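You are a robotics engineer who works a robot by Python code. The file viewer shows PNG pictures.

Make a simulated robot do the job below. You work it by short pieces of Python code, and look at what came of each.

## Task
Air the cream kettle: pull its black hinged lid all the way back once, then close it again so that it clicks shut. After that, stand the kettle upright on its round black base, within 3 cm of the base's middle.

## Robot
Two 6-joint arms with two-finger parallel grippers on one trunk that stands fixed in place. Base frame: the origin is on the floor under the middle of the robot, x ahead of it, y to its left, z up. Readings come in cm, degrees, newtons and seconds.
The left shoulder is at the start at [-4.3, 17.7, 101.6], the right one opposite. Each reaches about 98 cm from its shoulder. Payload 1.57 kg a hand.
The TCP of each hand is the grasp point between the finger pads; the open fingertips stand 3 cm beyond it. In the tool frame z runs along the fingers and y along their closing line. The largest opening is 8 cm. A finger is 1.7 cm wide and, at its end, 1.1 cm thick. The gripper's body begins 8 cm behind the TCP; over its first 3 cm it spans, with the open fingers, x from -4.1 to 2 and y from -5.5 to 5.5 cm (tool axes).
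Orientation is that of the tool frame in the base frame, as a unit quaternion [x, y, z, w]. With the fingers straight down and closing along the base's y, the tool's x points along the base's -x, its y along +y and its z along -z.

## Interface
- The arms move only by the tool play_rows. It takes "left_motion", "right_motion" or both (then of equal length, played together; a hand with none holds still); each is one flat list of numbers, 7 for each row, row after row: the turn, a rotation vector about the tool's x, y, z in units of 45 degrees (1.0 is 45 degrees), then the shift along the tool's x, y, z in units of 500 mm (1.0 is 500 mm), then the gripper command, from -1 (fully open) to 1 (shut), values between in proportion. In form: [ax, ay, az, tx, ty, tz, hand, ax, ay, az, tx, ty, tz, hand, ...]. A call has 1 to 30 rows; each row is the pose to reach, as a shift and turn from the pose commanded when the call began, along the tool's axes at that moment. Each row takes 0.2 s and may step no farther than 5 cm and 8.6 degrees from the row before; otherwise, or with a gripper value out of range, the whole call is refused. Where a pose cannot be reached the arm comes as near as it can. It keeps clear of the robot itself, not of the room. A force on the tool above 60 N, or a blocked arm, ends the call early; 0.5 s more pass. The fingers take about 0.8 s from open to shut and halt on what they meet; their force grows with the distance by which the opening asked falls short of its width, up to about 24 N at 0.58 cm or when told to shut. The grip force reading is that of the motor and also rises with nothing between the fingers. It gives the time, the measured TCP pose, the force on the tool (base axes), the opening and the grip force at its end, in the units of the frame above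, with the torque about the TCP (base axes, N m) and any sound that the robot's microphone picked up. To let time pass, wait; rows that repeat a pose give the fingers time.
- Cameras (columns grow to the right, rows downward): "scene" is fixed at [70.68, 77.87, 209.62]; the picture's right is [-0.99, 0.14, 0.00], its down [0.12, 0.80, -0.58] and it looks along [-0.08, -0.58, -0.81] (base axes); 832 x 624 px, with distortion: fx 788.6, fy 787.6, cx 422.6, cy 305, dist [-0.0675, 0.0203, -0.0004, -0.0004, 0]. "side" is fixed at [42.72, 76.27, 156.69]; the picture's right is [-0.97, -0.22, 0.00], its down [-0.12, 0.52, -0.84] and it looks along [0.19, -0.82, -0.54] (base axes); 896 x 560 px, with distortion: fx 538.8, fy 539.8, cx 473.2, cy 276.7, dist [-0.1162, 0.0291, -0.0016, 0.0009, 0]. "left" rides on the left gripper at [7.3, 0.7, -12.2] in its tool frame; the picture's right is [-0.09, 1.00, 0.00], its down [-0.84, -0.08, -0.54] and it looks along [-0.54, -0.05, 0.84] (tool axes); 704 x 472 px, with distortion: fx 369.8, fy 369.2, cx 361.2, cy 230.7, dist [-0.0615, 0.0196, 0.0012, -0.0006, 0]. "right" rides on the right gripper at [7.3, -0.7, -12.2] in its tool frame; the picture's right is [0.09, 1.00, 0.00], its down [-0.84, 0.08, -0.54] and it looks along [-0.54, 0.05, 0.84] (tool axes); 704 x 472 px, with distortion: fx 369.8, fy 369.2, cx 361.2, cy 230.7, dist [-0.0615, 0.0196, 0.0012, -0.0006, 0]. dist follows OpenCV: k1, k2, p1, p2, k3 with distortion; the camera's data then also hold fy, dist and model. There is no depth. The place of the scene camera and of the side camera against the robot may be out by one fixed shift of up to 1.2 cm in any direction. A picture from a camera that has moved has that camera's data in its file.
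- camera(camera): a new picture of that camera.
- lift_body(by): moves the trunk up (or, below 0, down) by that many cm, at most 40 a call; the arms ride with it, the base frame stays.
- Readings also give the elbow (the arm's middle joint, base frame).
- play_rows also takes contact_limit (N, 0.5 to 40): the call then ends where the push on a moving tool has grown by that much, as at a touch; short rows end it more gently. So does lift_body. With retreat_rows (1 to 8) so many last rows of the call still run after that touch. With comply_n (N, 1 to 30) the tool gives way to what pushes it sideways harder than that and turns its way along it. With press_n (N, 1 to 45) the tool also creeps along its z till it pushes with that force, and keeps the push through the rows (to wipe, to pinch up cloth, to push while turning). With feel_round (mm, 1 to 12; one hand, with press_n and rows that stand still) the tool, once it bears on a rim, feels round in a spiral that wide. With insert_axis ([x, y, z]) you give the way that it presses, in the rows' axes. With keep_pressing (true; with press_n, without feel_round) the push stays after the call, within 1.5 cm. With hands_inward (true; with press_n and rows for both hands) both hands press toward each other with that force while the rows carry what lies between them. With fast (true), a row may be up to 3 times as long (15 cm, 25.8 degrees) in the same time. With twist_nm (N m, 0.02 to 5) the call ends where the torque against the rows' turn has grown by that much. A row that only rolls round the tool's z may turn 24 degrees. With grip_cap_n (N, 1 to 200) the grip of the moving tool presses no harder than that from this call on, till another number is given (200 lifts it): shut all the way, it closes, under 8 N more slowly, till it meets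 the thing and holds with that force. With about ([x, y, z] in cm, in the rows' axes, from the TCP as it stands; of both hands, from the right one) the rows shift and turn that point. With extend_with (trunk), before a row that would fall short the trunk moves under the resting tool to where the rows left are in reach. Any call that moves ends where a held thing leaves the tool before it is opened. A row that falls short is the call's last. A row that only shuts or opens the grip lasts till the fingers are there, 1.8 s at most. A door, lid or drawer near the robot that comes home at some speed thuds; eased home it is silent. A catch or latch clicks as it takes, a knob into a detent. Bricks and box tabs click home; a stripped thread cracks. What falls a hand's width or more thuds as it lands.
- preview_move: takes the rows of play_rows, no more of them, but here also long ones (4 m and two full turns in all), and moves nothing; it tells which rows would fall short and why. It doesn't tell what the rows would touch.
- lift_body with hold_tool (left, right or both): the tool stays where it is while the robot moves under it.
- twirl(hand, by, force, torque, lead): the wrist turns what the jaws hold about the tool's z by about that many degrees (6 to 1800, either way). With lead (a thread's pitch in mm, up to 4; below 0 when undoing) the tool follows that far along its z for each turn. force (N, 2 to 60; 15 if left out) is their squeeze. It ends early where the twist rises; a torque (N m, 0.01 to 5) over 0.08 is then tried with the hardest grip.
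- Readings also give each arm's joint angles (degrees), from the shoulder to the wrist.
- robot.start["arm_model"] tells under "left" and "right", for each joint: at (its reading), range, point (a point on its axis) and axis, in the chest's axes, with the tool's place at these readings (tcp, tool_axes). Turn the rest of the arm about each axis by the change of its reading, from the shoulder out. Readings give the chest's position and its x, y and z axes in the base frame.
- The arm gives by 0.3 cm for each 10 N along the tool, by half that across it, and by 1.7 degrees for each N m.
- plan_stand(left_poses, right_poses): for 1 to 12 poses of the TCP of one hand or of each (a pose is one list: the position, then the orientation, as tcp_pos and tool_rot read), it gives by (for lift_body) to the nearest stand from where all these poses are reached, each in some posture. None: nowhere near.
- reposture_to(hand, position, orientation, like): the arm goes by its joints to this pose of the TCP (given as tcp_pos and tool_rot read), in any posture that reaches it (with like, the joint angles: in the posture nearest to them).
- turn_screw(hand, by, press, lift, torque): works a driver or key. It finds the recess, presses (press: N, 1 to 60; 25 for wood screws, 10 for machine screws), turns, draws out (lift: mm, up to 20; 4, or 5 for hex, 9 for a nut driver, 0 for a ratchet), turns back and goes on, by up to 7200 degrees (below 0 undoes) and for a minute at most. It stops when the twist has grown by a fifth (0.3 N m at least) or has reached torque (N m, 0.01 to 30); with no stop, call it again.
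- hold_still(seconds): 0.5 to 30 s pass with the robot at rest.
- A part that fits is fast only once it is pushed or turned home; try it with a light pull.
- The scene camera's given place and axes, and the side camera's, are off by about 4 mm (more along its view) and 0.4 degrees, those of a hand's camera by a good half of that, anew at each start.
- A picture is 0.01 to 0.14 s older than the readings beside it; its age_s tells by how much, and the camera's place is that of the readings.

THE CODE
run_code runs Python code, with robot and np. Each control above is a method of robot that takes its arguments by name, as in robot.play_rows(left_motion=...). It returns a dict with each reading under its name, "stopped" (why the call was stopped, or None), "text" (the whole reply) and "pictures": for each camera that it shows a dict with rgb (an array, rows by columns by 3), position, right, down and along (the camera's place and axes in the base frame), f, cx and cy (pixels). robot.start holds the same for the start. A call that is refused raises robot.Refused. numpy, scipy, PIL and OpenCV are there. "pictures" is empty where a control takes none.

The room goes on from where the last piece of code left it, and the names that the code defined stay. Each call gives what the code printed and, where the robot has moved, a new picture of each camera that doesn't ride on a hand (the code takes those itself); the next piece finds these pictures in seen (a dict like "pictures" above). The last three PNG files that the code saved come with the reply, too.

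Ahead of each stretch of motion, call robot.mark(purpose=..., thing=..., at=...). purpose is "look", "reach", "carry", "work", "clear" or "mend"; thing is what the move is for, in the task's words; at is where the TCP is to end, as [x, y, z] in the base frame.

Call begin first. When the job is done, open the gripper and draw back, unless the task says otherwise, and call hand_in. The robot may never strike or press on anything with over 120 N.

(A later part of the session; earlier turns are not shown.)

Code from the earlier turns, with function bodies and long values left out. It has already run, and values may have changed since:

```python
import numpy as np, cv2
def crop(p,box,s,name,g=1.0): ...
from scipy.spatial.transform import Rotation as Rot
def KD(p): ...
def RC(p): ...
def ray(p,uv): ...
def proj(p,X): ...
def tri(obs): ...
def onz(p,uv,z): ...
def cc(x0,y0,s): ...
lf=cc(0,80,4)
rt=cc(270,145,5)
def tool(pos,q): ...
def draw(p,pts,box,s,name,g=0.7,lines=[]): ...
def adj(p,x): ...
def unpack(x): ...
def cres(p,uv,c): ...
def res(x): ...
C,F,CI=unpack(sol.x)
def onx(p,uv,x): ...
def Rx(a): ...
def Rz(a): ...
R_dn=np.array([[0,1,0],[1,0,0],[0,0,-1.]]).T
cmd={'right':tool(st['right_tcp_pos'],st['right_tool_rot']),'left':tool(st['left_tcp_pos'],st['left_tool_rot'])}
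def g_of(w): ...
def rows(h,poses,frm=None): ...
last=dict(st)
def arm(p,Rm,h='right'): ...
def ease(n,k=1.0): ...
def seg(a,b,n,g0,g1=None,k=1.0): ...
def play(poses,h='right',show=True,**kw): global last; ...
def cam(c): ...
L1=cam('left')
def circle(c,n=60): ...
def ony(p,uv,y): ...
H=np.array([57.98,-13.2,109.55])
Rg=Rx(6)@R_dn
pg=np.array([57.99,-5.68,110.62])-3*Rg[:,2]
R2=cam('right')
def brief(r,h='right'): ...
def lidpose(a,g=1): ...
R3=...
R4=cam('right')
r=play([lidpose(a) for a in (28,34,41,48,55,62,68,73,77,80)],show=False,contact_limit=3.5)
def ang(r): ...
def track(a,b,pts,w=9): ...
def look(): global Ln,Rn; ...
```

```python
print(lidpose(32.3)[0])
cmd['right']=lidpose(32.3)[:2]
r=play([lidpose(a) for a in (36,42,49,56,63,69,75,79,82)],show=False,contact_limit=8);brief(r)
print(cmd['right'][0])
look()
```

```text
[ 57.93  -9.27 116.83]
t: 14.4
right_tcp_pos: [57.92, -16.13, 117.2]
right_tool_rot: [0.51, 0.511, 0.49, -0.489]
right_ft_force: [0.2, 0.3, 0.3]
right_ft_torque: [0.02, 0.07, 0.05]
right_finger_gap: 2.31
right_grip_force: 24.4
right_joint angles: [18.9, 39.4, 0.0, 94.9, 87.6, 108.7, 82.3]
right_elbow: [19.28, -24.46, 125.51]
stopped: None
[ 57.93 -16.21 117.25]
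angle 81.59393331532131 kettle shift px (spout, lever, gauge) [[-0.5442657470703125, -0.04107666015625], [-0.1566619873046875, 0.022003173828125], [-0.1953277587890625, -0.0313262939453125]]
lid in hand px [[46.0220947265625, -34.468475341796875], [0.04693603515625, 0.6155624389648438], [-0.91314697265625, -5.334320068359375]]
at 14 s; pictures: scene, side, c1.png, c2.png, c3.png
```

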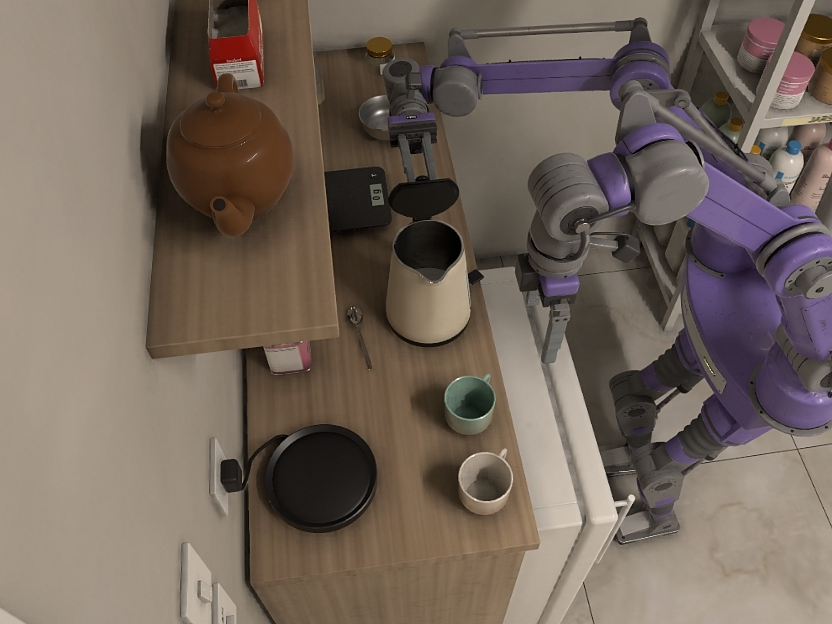

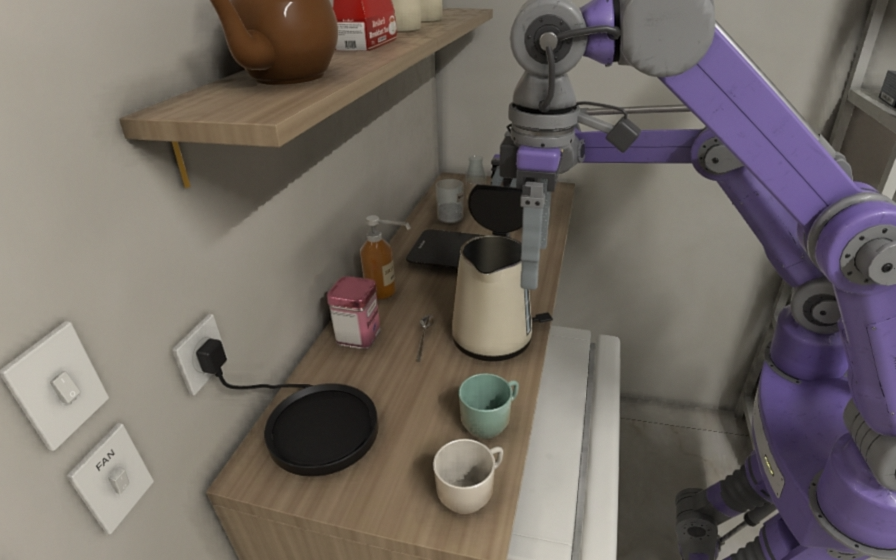

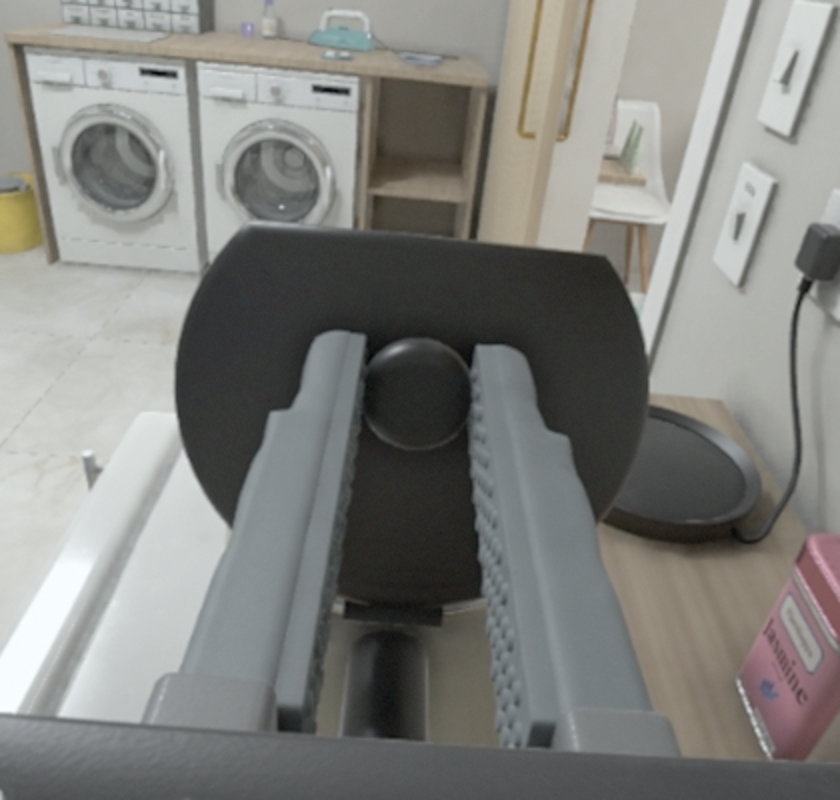

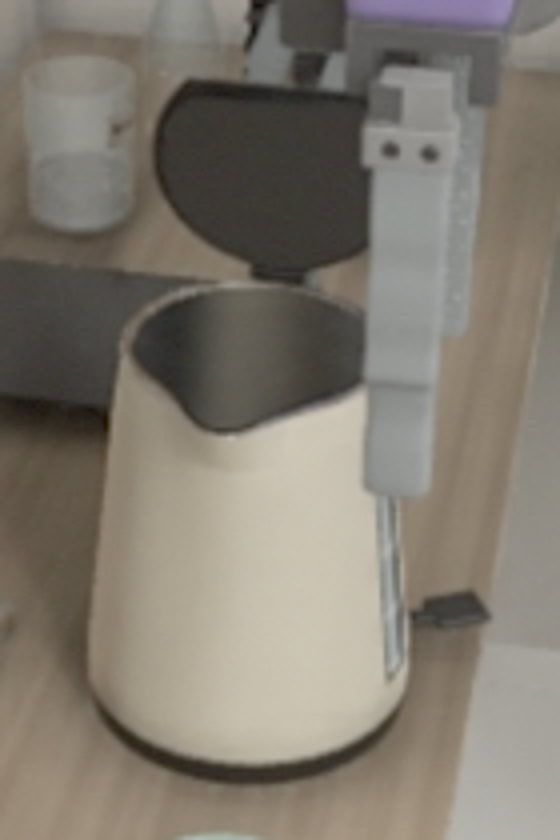

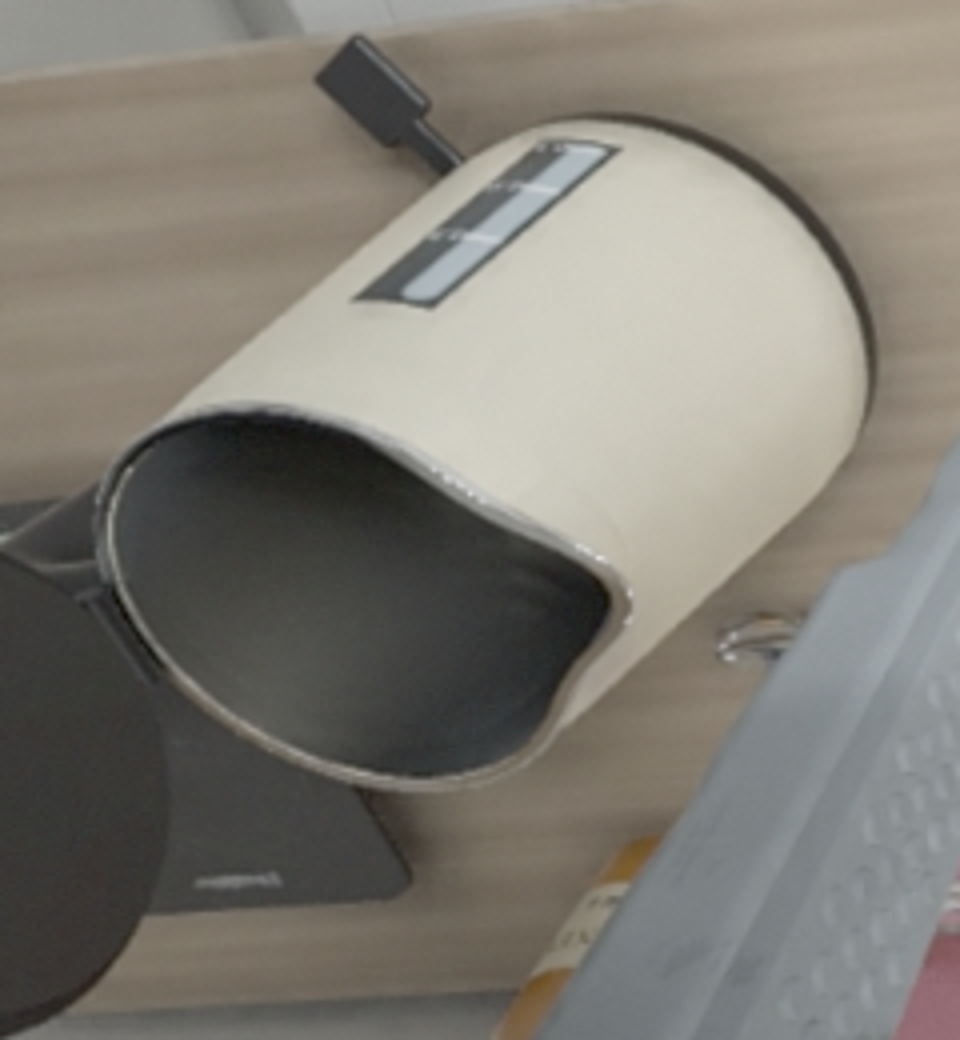

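```python
r=play([lidpose(a) for a in (85,88,91,94,97,100,102)],show=False,contact_limit=3);brief(r)
print(cmd['right'][0])
look()
```

```text
t: 15.4
right_tcp_pos: [58.03, -16.39, 117.03]
right_tool_rot: [-0.5, -0.5, -0.499, 0.501]
right_ft_force: [0.1, 2.1, -0.3]
right_ft_torque: [0.0, -0.05, -0.02]
right_finger_gap: 2.31
right_grip_force: 23.9
right_joint angles: [19.1, 40.0, 0.0, 96.2, 90.0, 109.2, 83.2]
right_elbow: [19.71, -25.14, 125.16]
stopped in row 3 (right hand): the force on the tool changed by as much as was asked; the commanded pose now lies on the row's line, as far along as the tool got
stopped: stopped in row 3 (right hand): the force on the tool changed by as much as was asked; the commanded pose now lies on the row's line, as far along as the tool got
[ 58.03 -16.39 117.03]
angle 84.00011459155903 kettle shift px (spout, lever, gauge) [[-0.458770751953125, -0.0796051025390625], [-0.296966552734375, -0.02928924560546875], [-0.23974609375, 0.057952880859375]]
lid in hand px [[47.11651611328125, -11.167686462402344], [0.77166748046875, 2.5816650390625], [0.163787841796875, -5.9060211181640625]]
at 15 s; pictures: scene, side, c1.png, c2.png, c3.png
```

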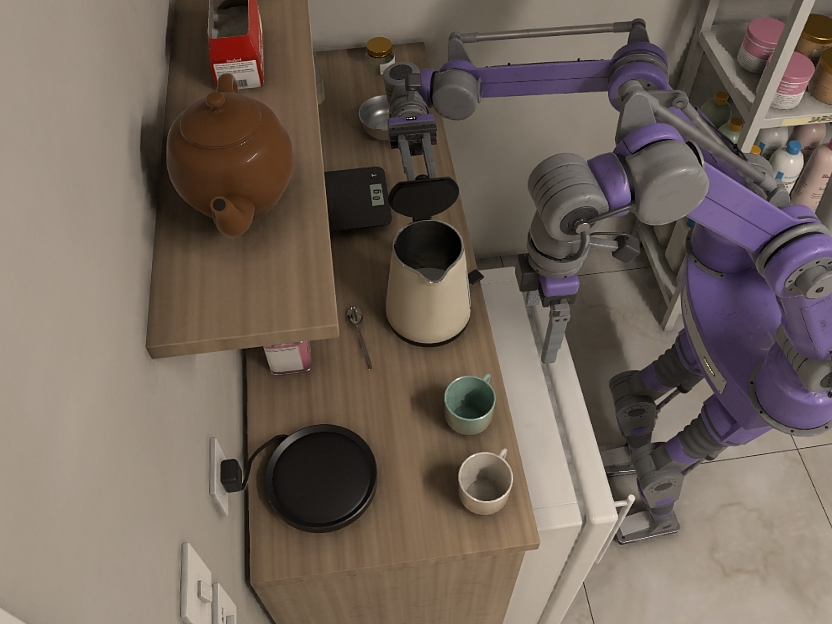

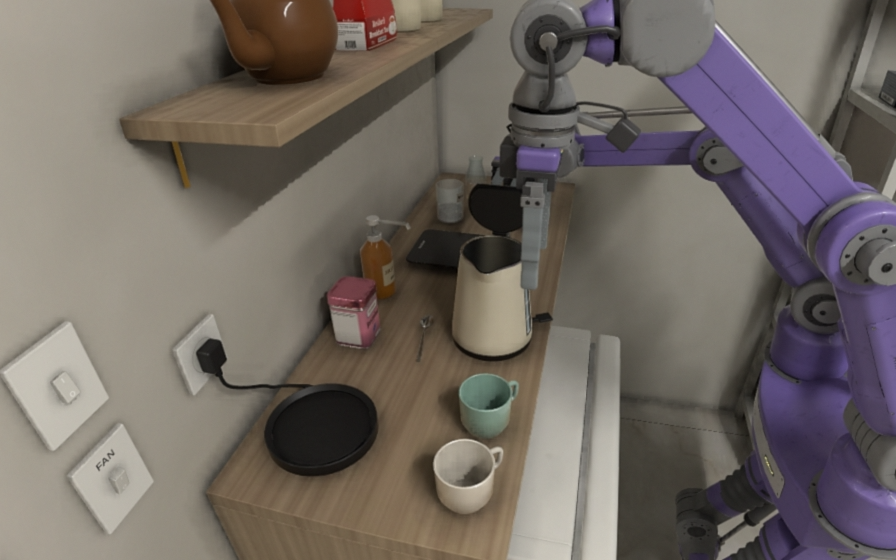

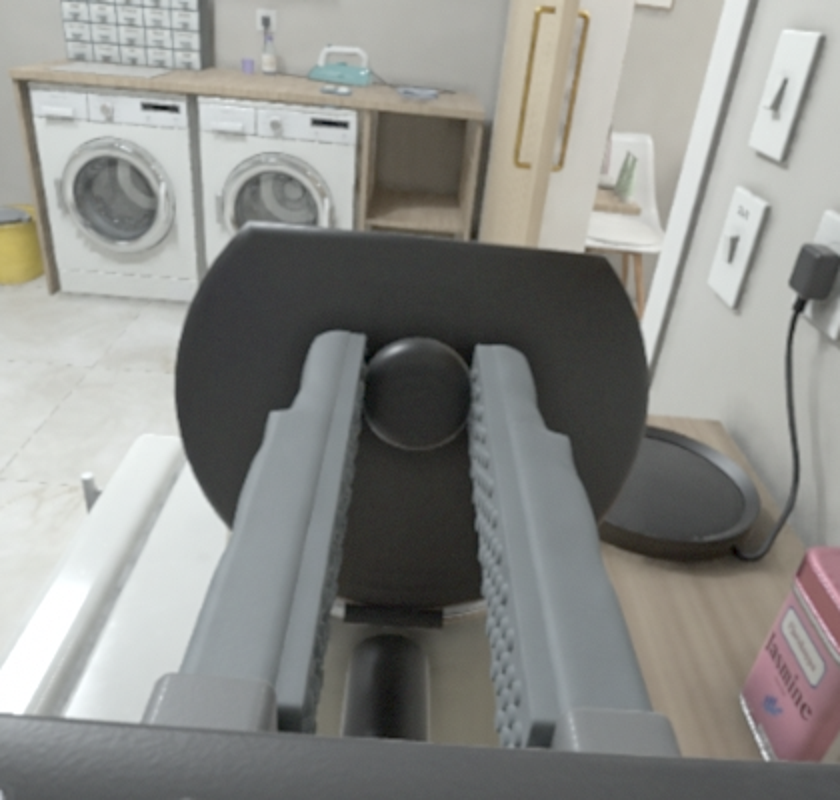

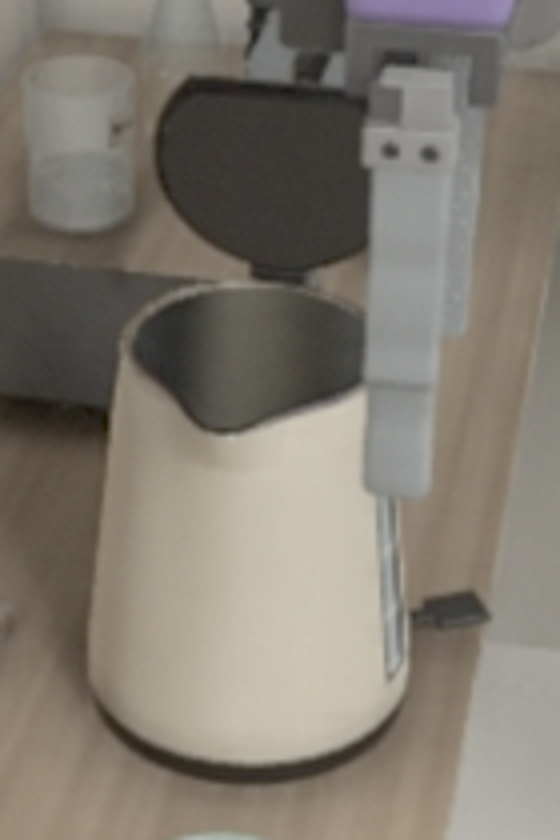

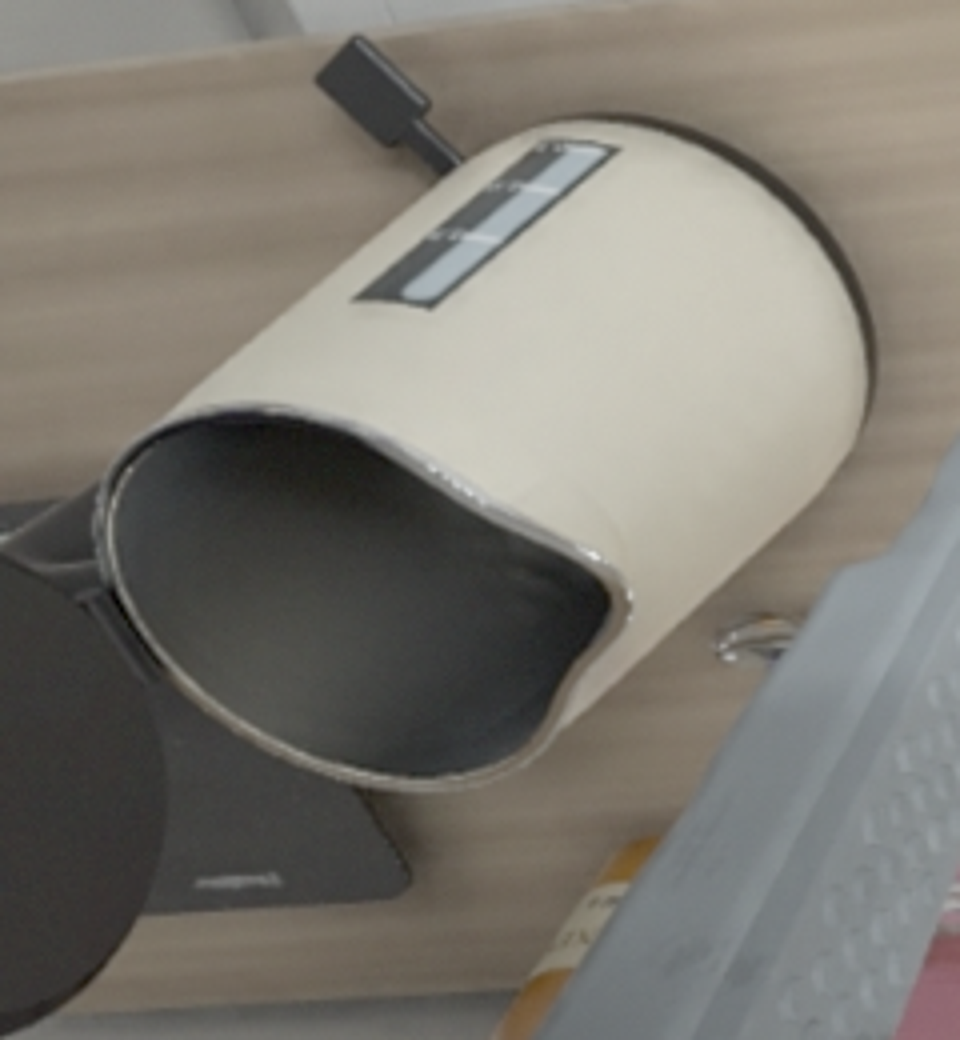

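```python
print(lidpose(84.3)[0])
cmd['right']=lidpose(84.3)[:2]
r=play([lidpose(a) for a in (86,87.7,89.3)],show=False,contact_limit=7);brief(r)
print(cmd['right'][0])
look()
```

```text
[ 57.93 -16.52 117.12]
t: 16.3
right_tcp_pos: [57.84, -16.82, 116.91]
right_tool_rot: [-0.477, -0.478, -0.52, 0.522]
right_ft_force: [0.9, 3.5, 3.1]
right_ft_torque: [0.07, -0.06, -0.01]
right_finger_gap: 2.31
right_grip_force: 24.1
right_joint angles: [19.4, 41.3, 0.0, 99.1, 95.1, 110.0, 85.0]
right_elbow: [19.87, -25.17, 124.75]
stopped: None
[ 57.93 -17.17 116.81]
angle 88.98916211929308 kettle shift px (spout, lever, gauge) [[-5.4031219482421875, 1.7623748779296875], [-0.5272598266601562, 0.27416229248046875], [-3.4265975952148438, 0.9377899169921875]]
lid in hand px [[29.288726806640625, -12.466537475585938], [-1.689361572265625, 4.34503173828125], [-1.002655029296875, -6.4427490234375]]
at 16 s; pictures: scene, side, c1.png, c2.png, c3.png
```

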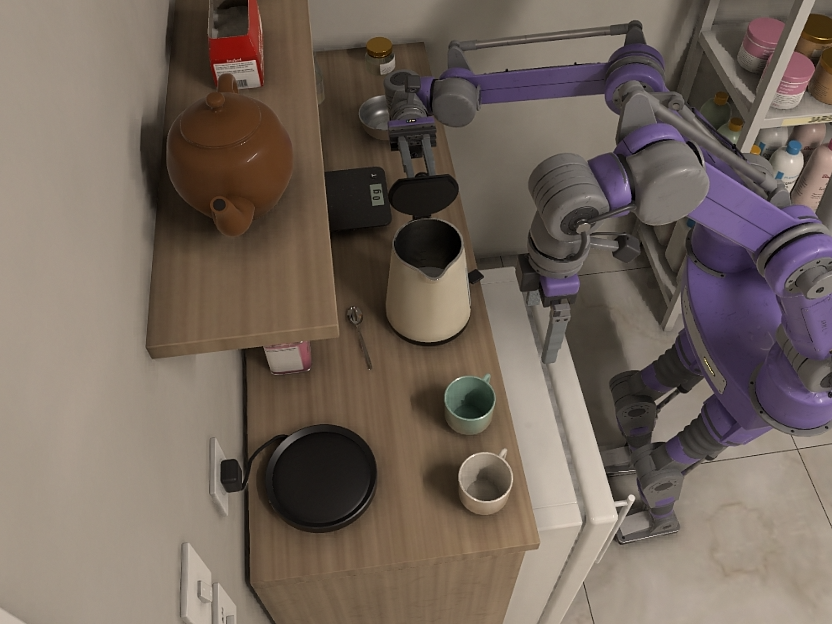

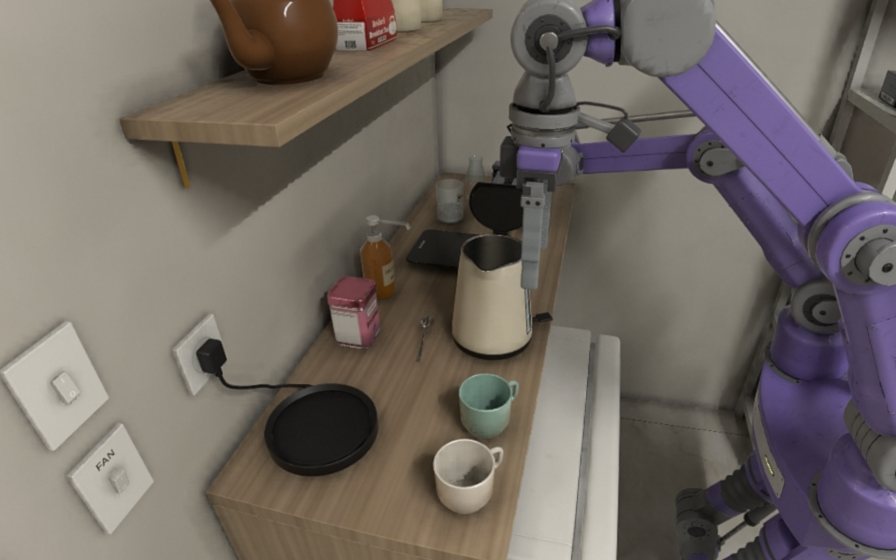

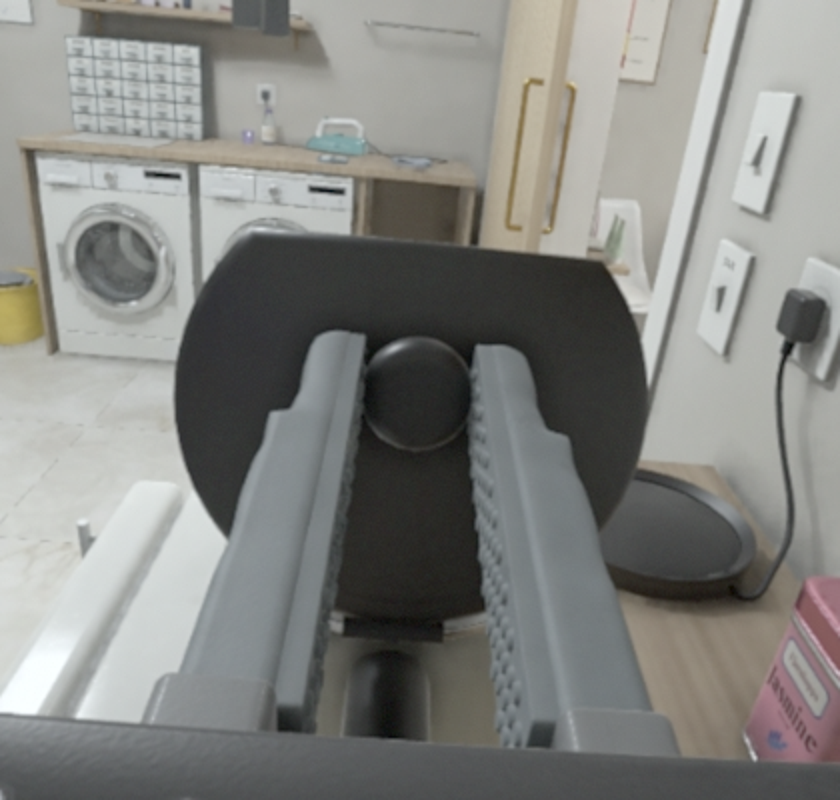

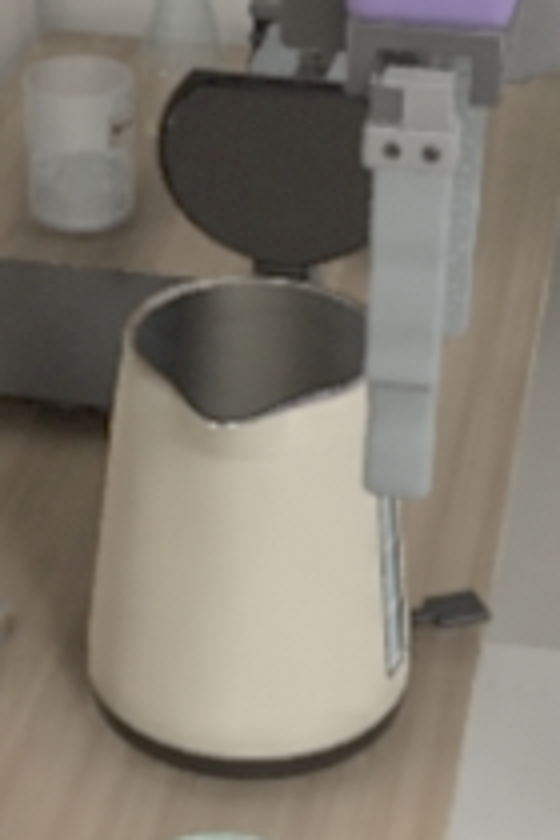

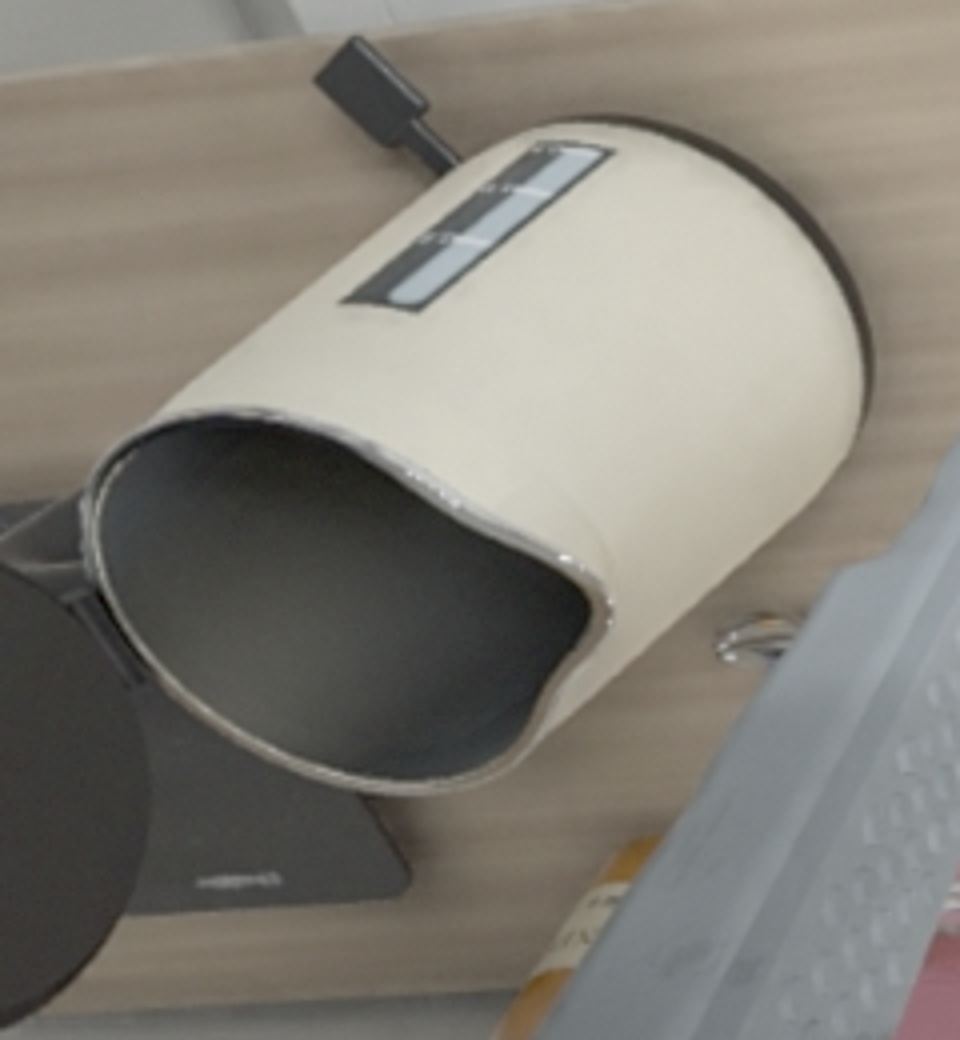

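```python
robot.mark(purpose='work',thing="kettle's black hinged lid: close it till it clicks",at=[float(v) for v in lidpose(-1)[0]])
r=play([lidpose(a) for a in (87,84,80,75,69,62,55,48,41,34,27,21,16,12,8.5,5.5,3,1,-0.5,-1.5)],show=False,contact_limit=20);brief(r)
print(cmd['right'][0])
look()
```

```text
t: 22.3
right_tcp_pos: [57.92, -5.78, 113.74]
right_tool_rot: [0.707, 0.707, 0.027, -0.026]
right_ft_force: [2.8, -1.1, 11.5]
right_ft_torque: [-0.01, -0.08, 0.01]
right_finger_gap: 2.31
right_grip_force: 24.0
right_joint angles: [-10.0, 35.4, 0.0, 65.4, 3.0, 82.4, 99.6]
right_elbow: [18.32, -14.03, 127.13]
heard: click
stopped: None
[ 57.93  -5.89 113.41]
angle -1.7068501751139173 kettle shift px (spout, lever, gauge) [[-0.462432861328125, 0.20416259765625], [-0.1435089111328125, 0.15241241455078125], [-0.21234130859375, 0.1710052490234375]]
lid in hand px [[-1.4149169921875, -0.7302474975585938], [1.0667724609375, -0.2441558837890625], [0.5426025390625, 0.06060791015625]]
at 22 s; pictures: scene, side, c1.png, c2.png, c3.png
```

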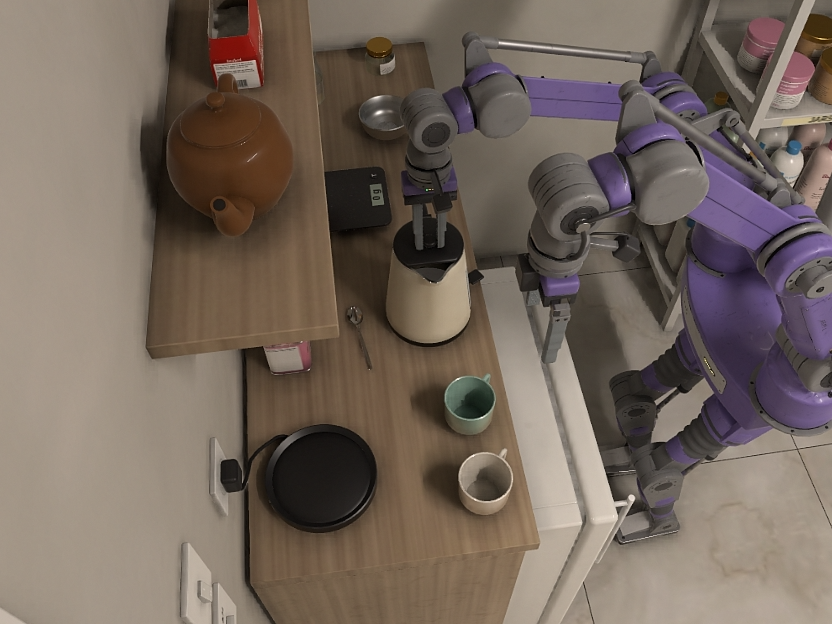

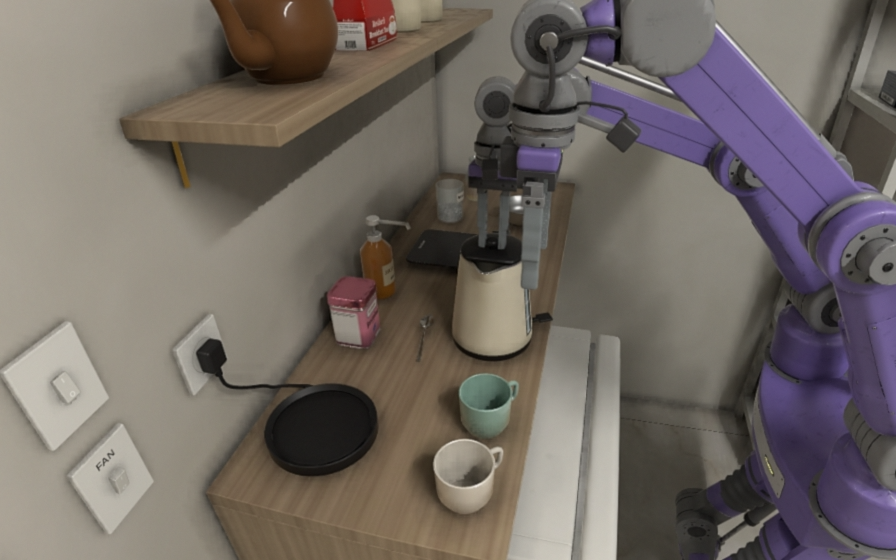

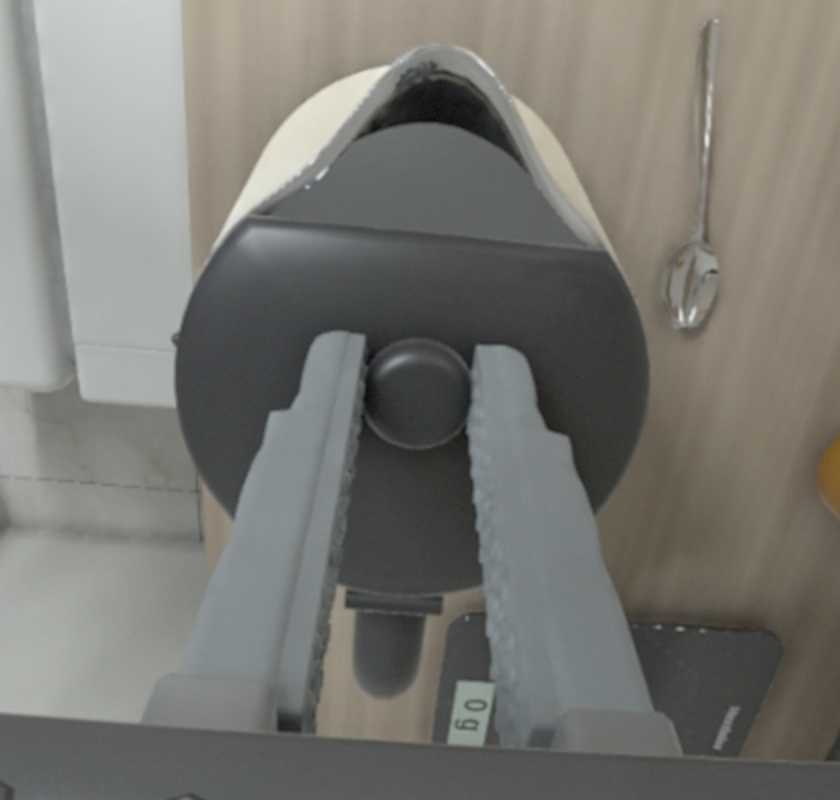

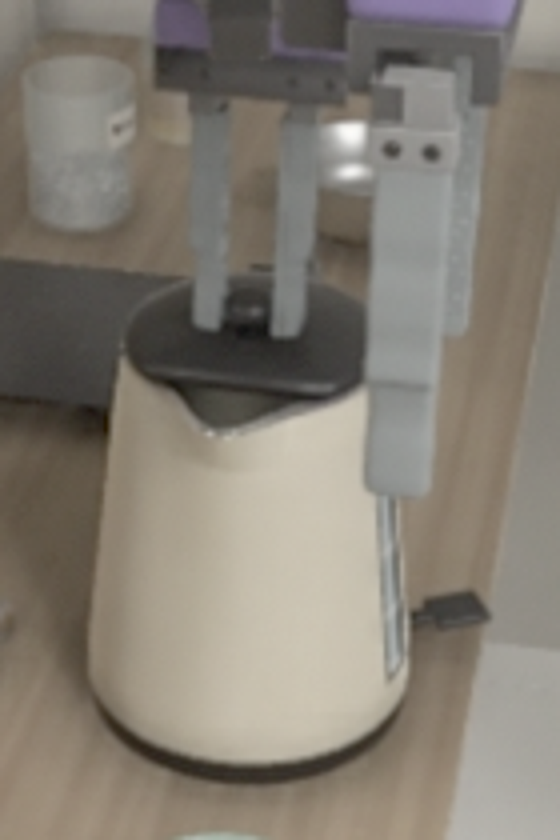

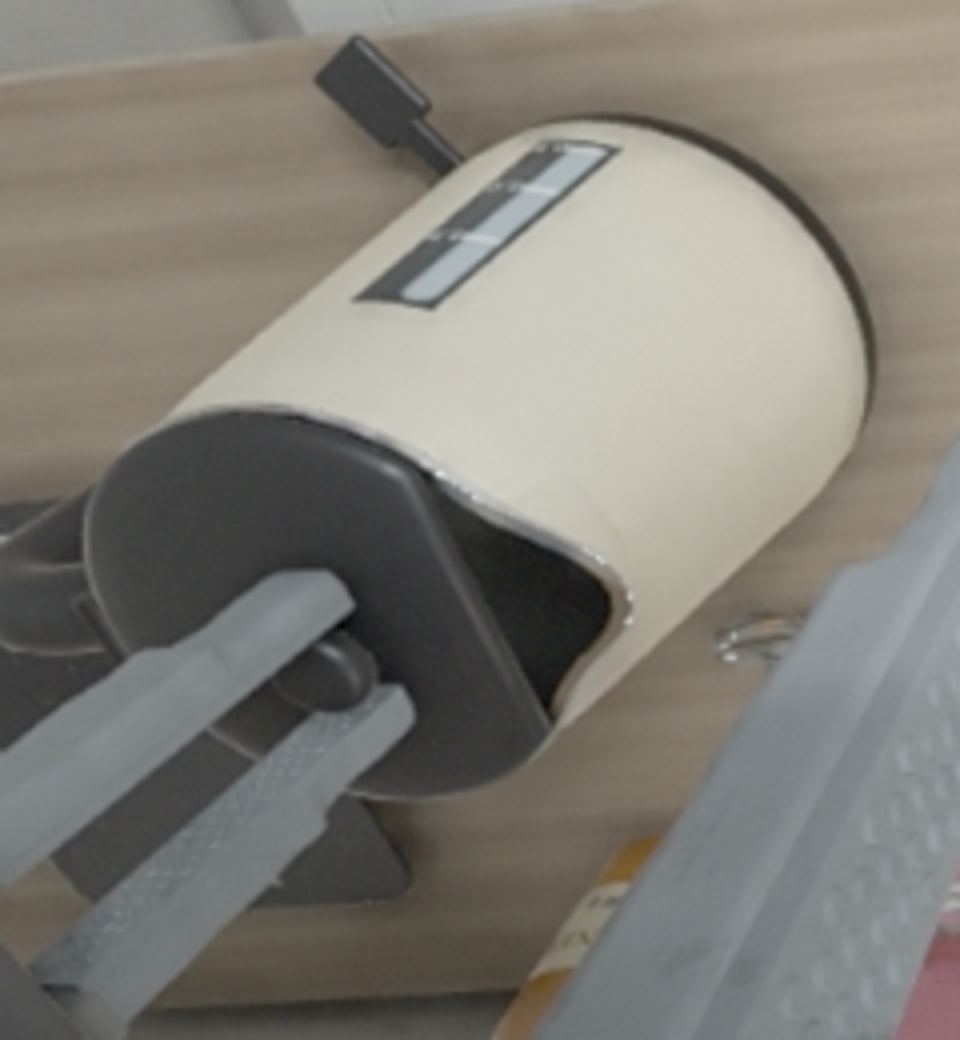

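```python
from scipy.interpolate import CubicSpline
KX=57.95
for uv in [(300,660),(200,659),(150,647),(118,620),(109,580),(118,510),(132,440),(150,405),(195,388),(290,383)]:
    print(onx(C['right'],rt(*uv),KX),end=' ')
print()
def spline(W,n,k=.8,t=None):
    W=np.array(W,float)
    if t is None: t=np.r_[0,np.cumsum(np.linalg.norm(np.diff(W[:,:3],axis=0),axis=1))]
    t=np.array(t,float)/t[-1]
    return CubicSpline(t,W,bc_type='natural')(ease(n,k))
PH=44
def tippose(w,g): 
    Rm=Rx(w[3])@R_dn; return (np.array(w[:3])-3*Rm[:,2],Rm,g)
t0=cmd['right'][0]+3*cmd['right'][1][:,2]
W=[[*t0,4.5],[KX,-7.6,112.5,11],[KX,-12.5,112.8,22],[KX,-16.6,109.8,33],[KX,-17.4,104,41],[KX,-15.7,99.6,PH]]
path=[tippose(w,g_of(5)) for w in spline(W,13)]
print([(np.round(p+3*Rm[:,2],1).tolist(),arm(p,Rm)[0]) for p,Rm,g in path])
ph,Rh,_=tippose([KX,-14.7,98.5,PH],1)
KC=np.array([KX,-6.95,89.9]);BC=np.array([79.88,23.58,90.75])
def kpose(c,yaw,g=1): return (np.array(c)+Rz(yaw)@(ph-KC),Rz(yaw)@Rh,g)
CW=[[KX,-6.95,94.4,0],[65.5,1.5,95.2,-12],[72.5,11.5,95.2,-29],[BC[0],BC[1],93.8,-50]]
cw=spline(CW,22)
for w in cw[::2]:
    lev=w[:2]+(Rz(w[3])@np.array([-11,-6.2,0]))[:2]
    print(w,'mug',round(np.linalg.norm(w[:2]-[54.5,16.1])-12.1,1),'lever',round(np.linalg.norm(lev-[54.5,16.1])-5.2,1),'tin',round(np.linalg.norm(w[:2]-[80.2,np.clip(w[1],-4,2.8)])-7.9,1),arm(*kpose(w[:3],w[3])[:2]))
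print(robot.preview_move(right_motion=rows('right',path+[(ph,Rh,1)]+[kpose(w[:3],w[3]) for w in cw[1::2]]+[kpose(BC,-50)]))['text'])
```

```text
[ 57.95 -13.66 107.48] [ 57.95 -16.31 107.72] [ 57.95 -17.69 107.37] [ 57.95 -18.7  106.33] [ 57.95 -19.21 104.6 ] [ 57.95 -19.47 101.23] [ 57.95 -19.6   97.46] [ 57.95 -19.33  95.36] [ 57.95 -18.03  94.13] [ 57.95 -14.97  93.37] 
[([57.9, -6.1, 111.0], np.float64(63.7)), ([57.9, -6.9, 111.9], np.float64(64.0)), ([58.0, -8.3, 112.8], np.float64(64.1)), ([58.0, -10.3, 113.2], np.float64(63.9)), ([57.9, -12.7, 112.7], np.float64(63.3)), ([57.9, -15.0, 111.6], np.float64(62.5)), ([58.0, -16.7, 109.7], np.float64(61.5)), ([58.0, -17.5, 107.4], np.float64(60.4)), ([58.0, -17.5, 105.0], np.float64(59.3)), ([57.9, -17.1, 102.9], np.float64(58.3)), ([57.9, -16.5, 101.3], np.float64(57.6)), ([57.9, -16.0, 100.2], np.float64(57.1)), ([58.0, -15.7, 99.6], np.float64(56.8))]
[58.31 -6.57 94.44 -0.51] mug 10.9 lever 24.5 tin 14.1 (np.float64(57.8), np.float64(-13.2), np.float64(94.0))
[59.7  -5.09 94.61 -2.51] mug 9.7 lever 22.4 tin 12.6 (np.float64(58.0), np.float64(-11.7), np.float64(91.6))
[61.82 -2.79 94.85 -5.67] mug 8.2 lever 19.1 tin 10.5 (np.float64(58.4), np.float64(-9.4), np.float64(87.8))
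[64.41  0.17 95.11 -9.96] mug 6.7 lever 15.0 tin 7.9 (np.float64(58.8), np.float64(-6.4), np.float64(82.7))
[ 67.19   3.69  95.3  -15.53] mug 5.6 lever 10.2 tin 5.1 (np.float64(59.0), np.float64(-2.6), np.float64(76.1))
[ 69.94   7.59  95.34 -22.15] mug 5.5 lever 5.3 tin 3.4 (np.float64(59.0), np.float64(1.9), np.float64(68.5))
[ 72.55  11.58  95.2  -29.14] mug 6.5 lever 1.9 tin 3.7 (np.float64(59.1), np.float64(6.8), np.float64(60.7))
[ 74.93  15.38  94.87 -35.77] mug 8.3 lever 2.7 tin 5.7 (np.float64(59.7), np.float64(11.6), np.float64(53.7))
[ 76.97  18.73  94.47 -41.6 ] mug 10.5 lever 6.2 tin 8.4 (np.float64(60.7), np.float64(15.9), np.float64(48.3))
[ 78.57  21.4   94.11 -46.22] mug 12.5 lever 9.8 tin 10.8 (np.float64(61.8), np.float64(19.3), np.float64(44.8))
[ 79.61  23.13  93.86 -49.23] mug 14.0 lever 12.2 tin 12.4 (np.float64(62.7), np.float64(21.5), np.float64(43.0))
every row is in reach
at 22 s; pictures: scene, side
```

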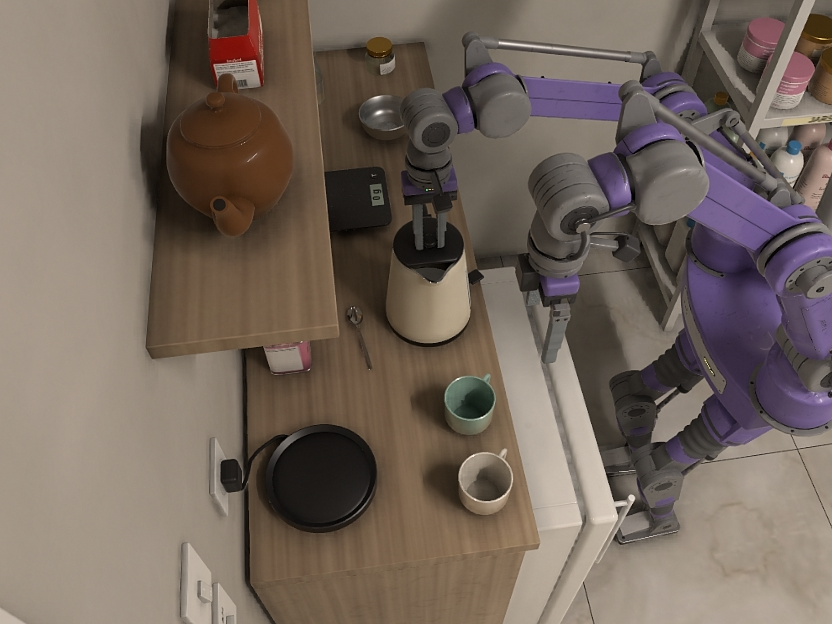

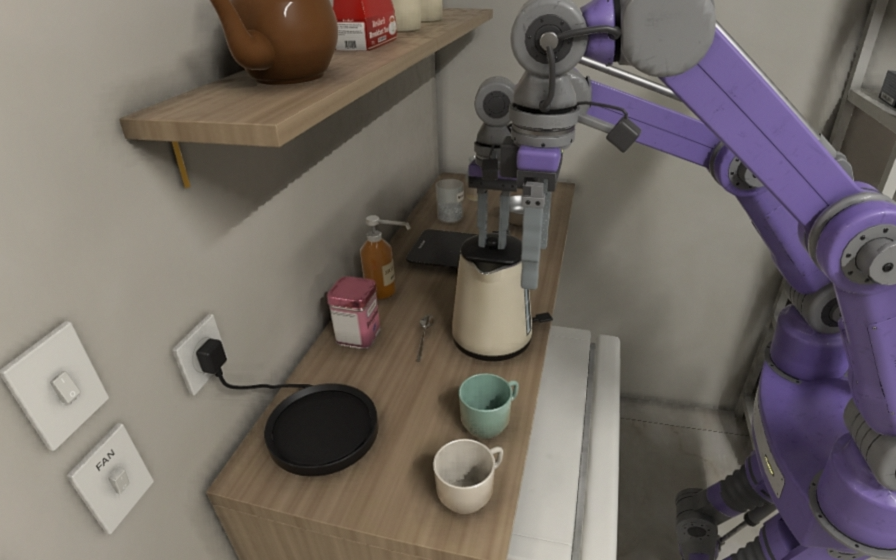

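```python
robot.mark(purpose='clear',thing="knob of the kettle's lid",at=[float(v) for v in cmd['right'][0]])
r=play([(*cmd['right'],g_of(5))],show=False);print(r['right_finger_gap'],r['right_ft_force'],r['stopped'])
assert r['right_finger_gap']>4
robot.mark(purpose='reach',thing="cream kettle's handle",at=[float(v) for v in ph])
r=play(path,show=False);brief(r);print(cmd['right'][0])
R5=cam('right');L5=cam('left')
HC=np.array([[KX,y,z] for y,z in [(-13.3,107.4),(-16.3,107.7),(-17.7,107.37),(-18.7,106.33),(-19.2,104.6),(-19.47,101.23),(-19.6,97.46),(-19.33,95.36),(-18.03,94.13),(-14.97,93.37)]])
draw(R5,list(HC),(150,0,570,472),2,'c1.png',0.7)
crop(L5,(0,80,240,340),4,'c2.png',0.6)
print(track(L1,L5,[lf(628,600),lf(368,93),lf(420,295),lf(322,667)]))
```

```text
4.99 [0.5, 1.0, 0.3] None
t: 26.5
right_tcp_pos: [57.97, -17.77, 101.7]
right_tool_rot: [0.655, 0.659, 0.262, -0.261]
right_ft_force: [0.0, 0.2, 0.2]
right_ft_torque: [0.04, -0.01, 0.0]
right_finger_gap: 4.99
right_grip_force: 0.0
right_joint angles: [14.3, 36.5, 0.0, 97.6, 43.6, 94.9, 74.6]
right_elbow: [18.34, -22.94, 126.66]
stopped: None
[ 57.95 -17.78 101.76]
[[-0.66  0.22]
 [-0.01  0.22]
 [-0.26 -0.03]
 [-0.44 -0.07]]
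at 27 s; pictures: scene, side, c1.png, c2.png
```

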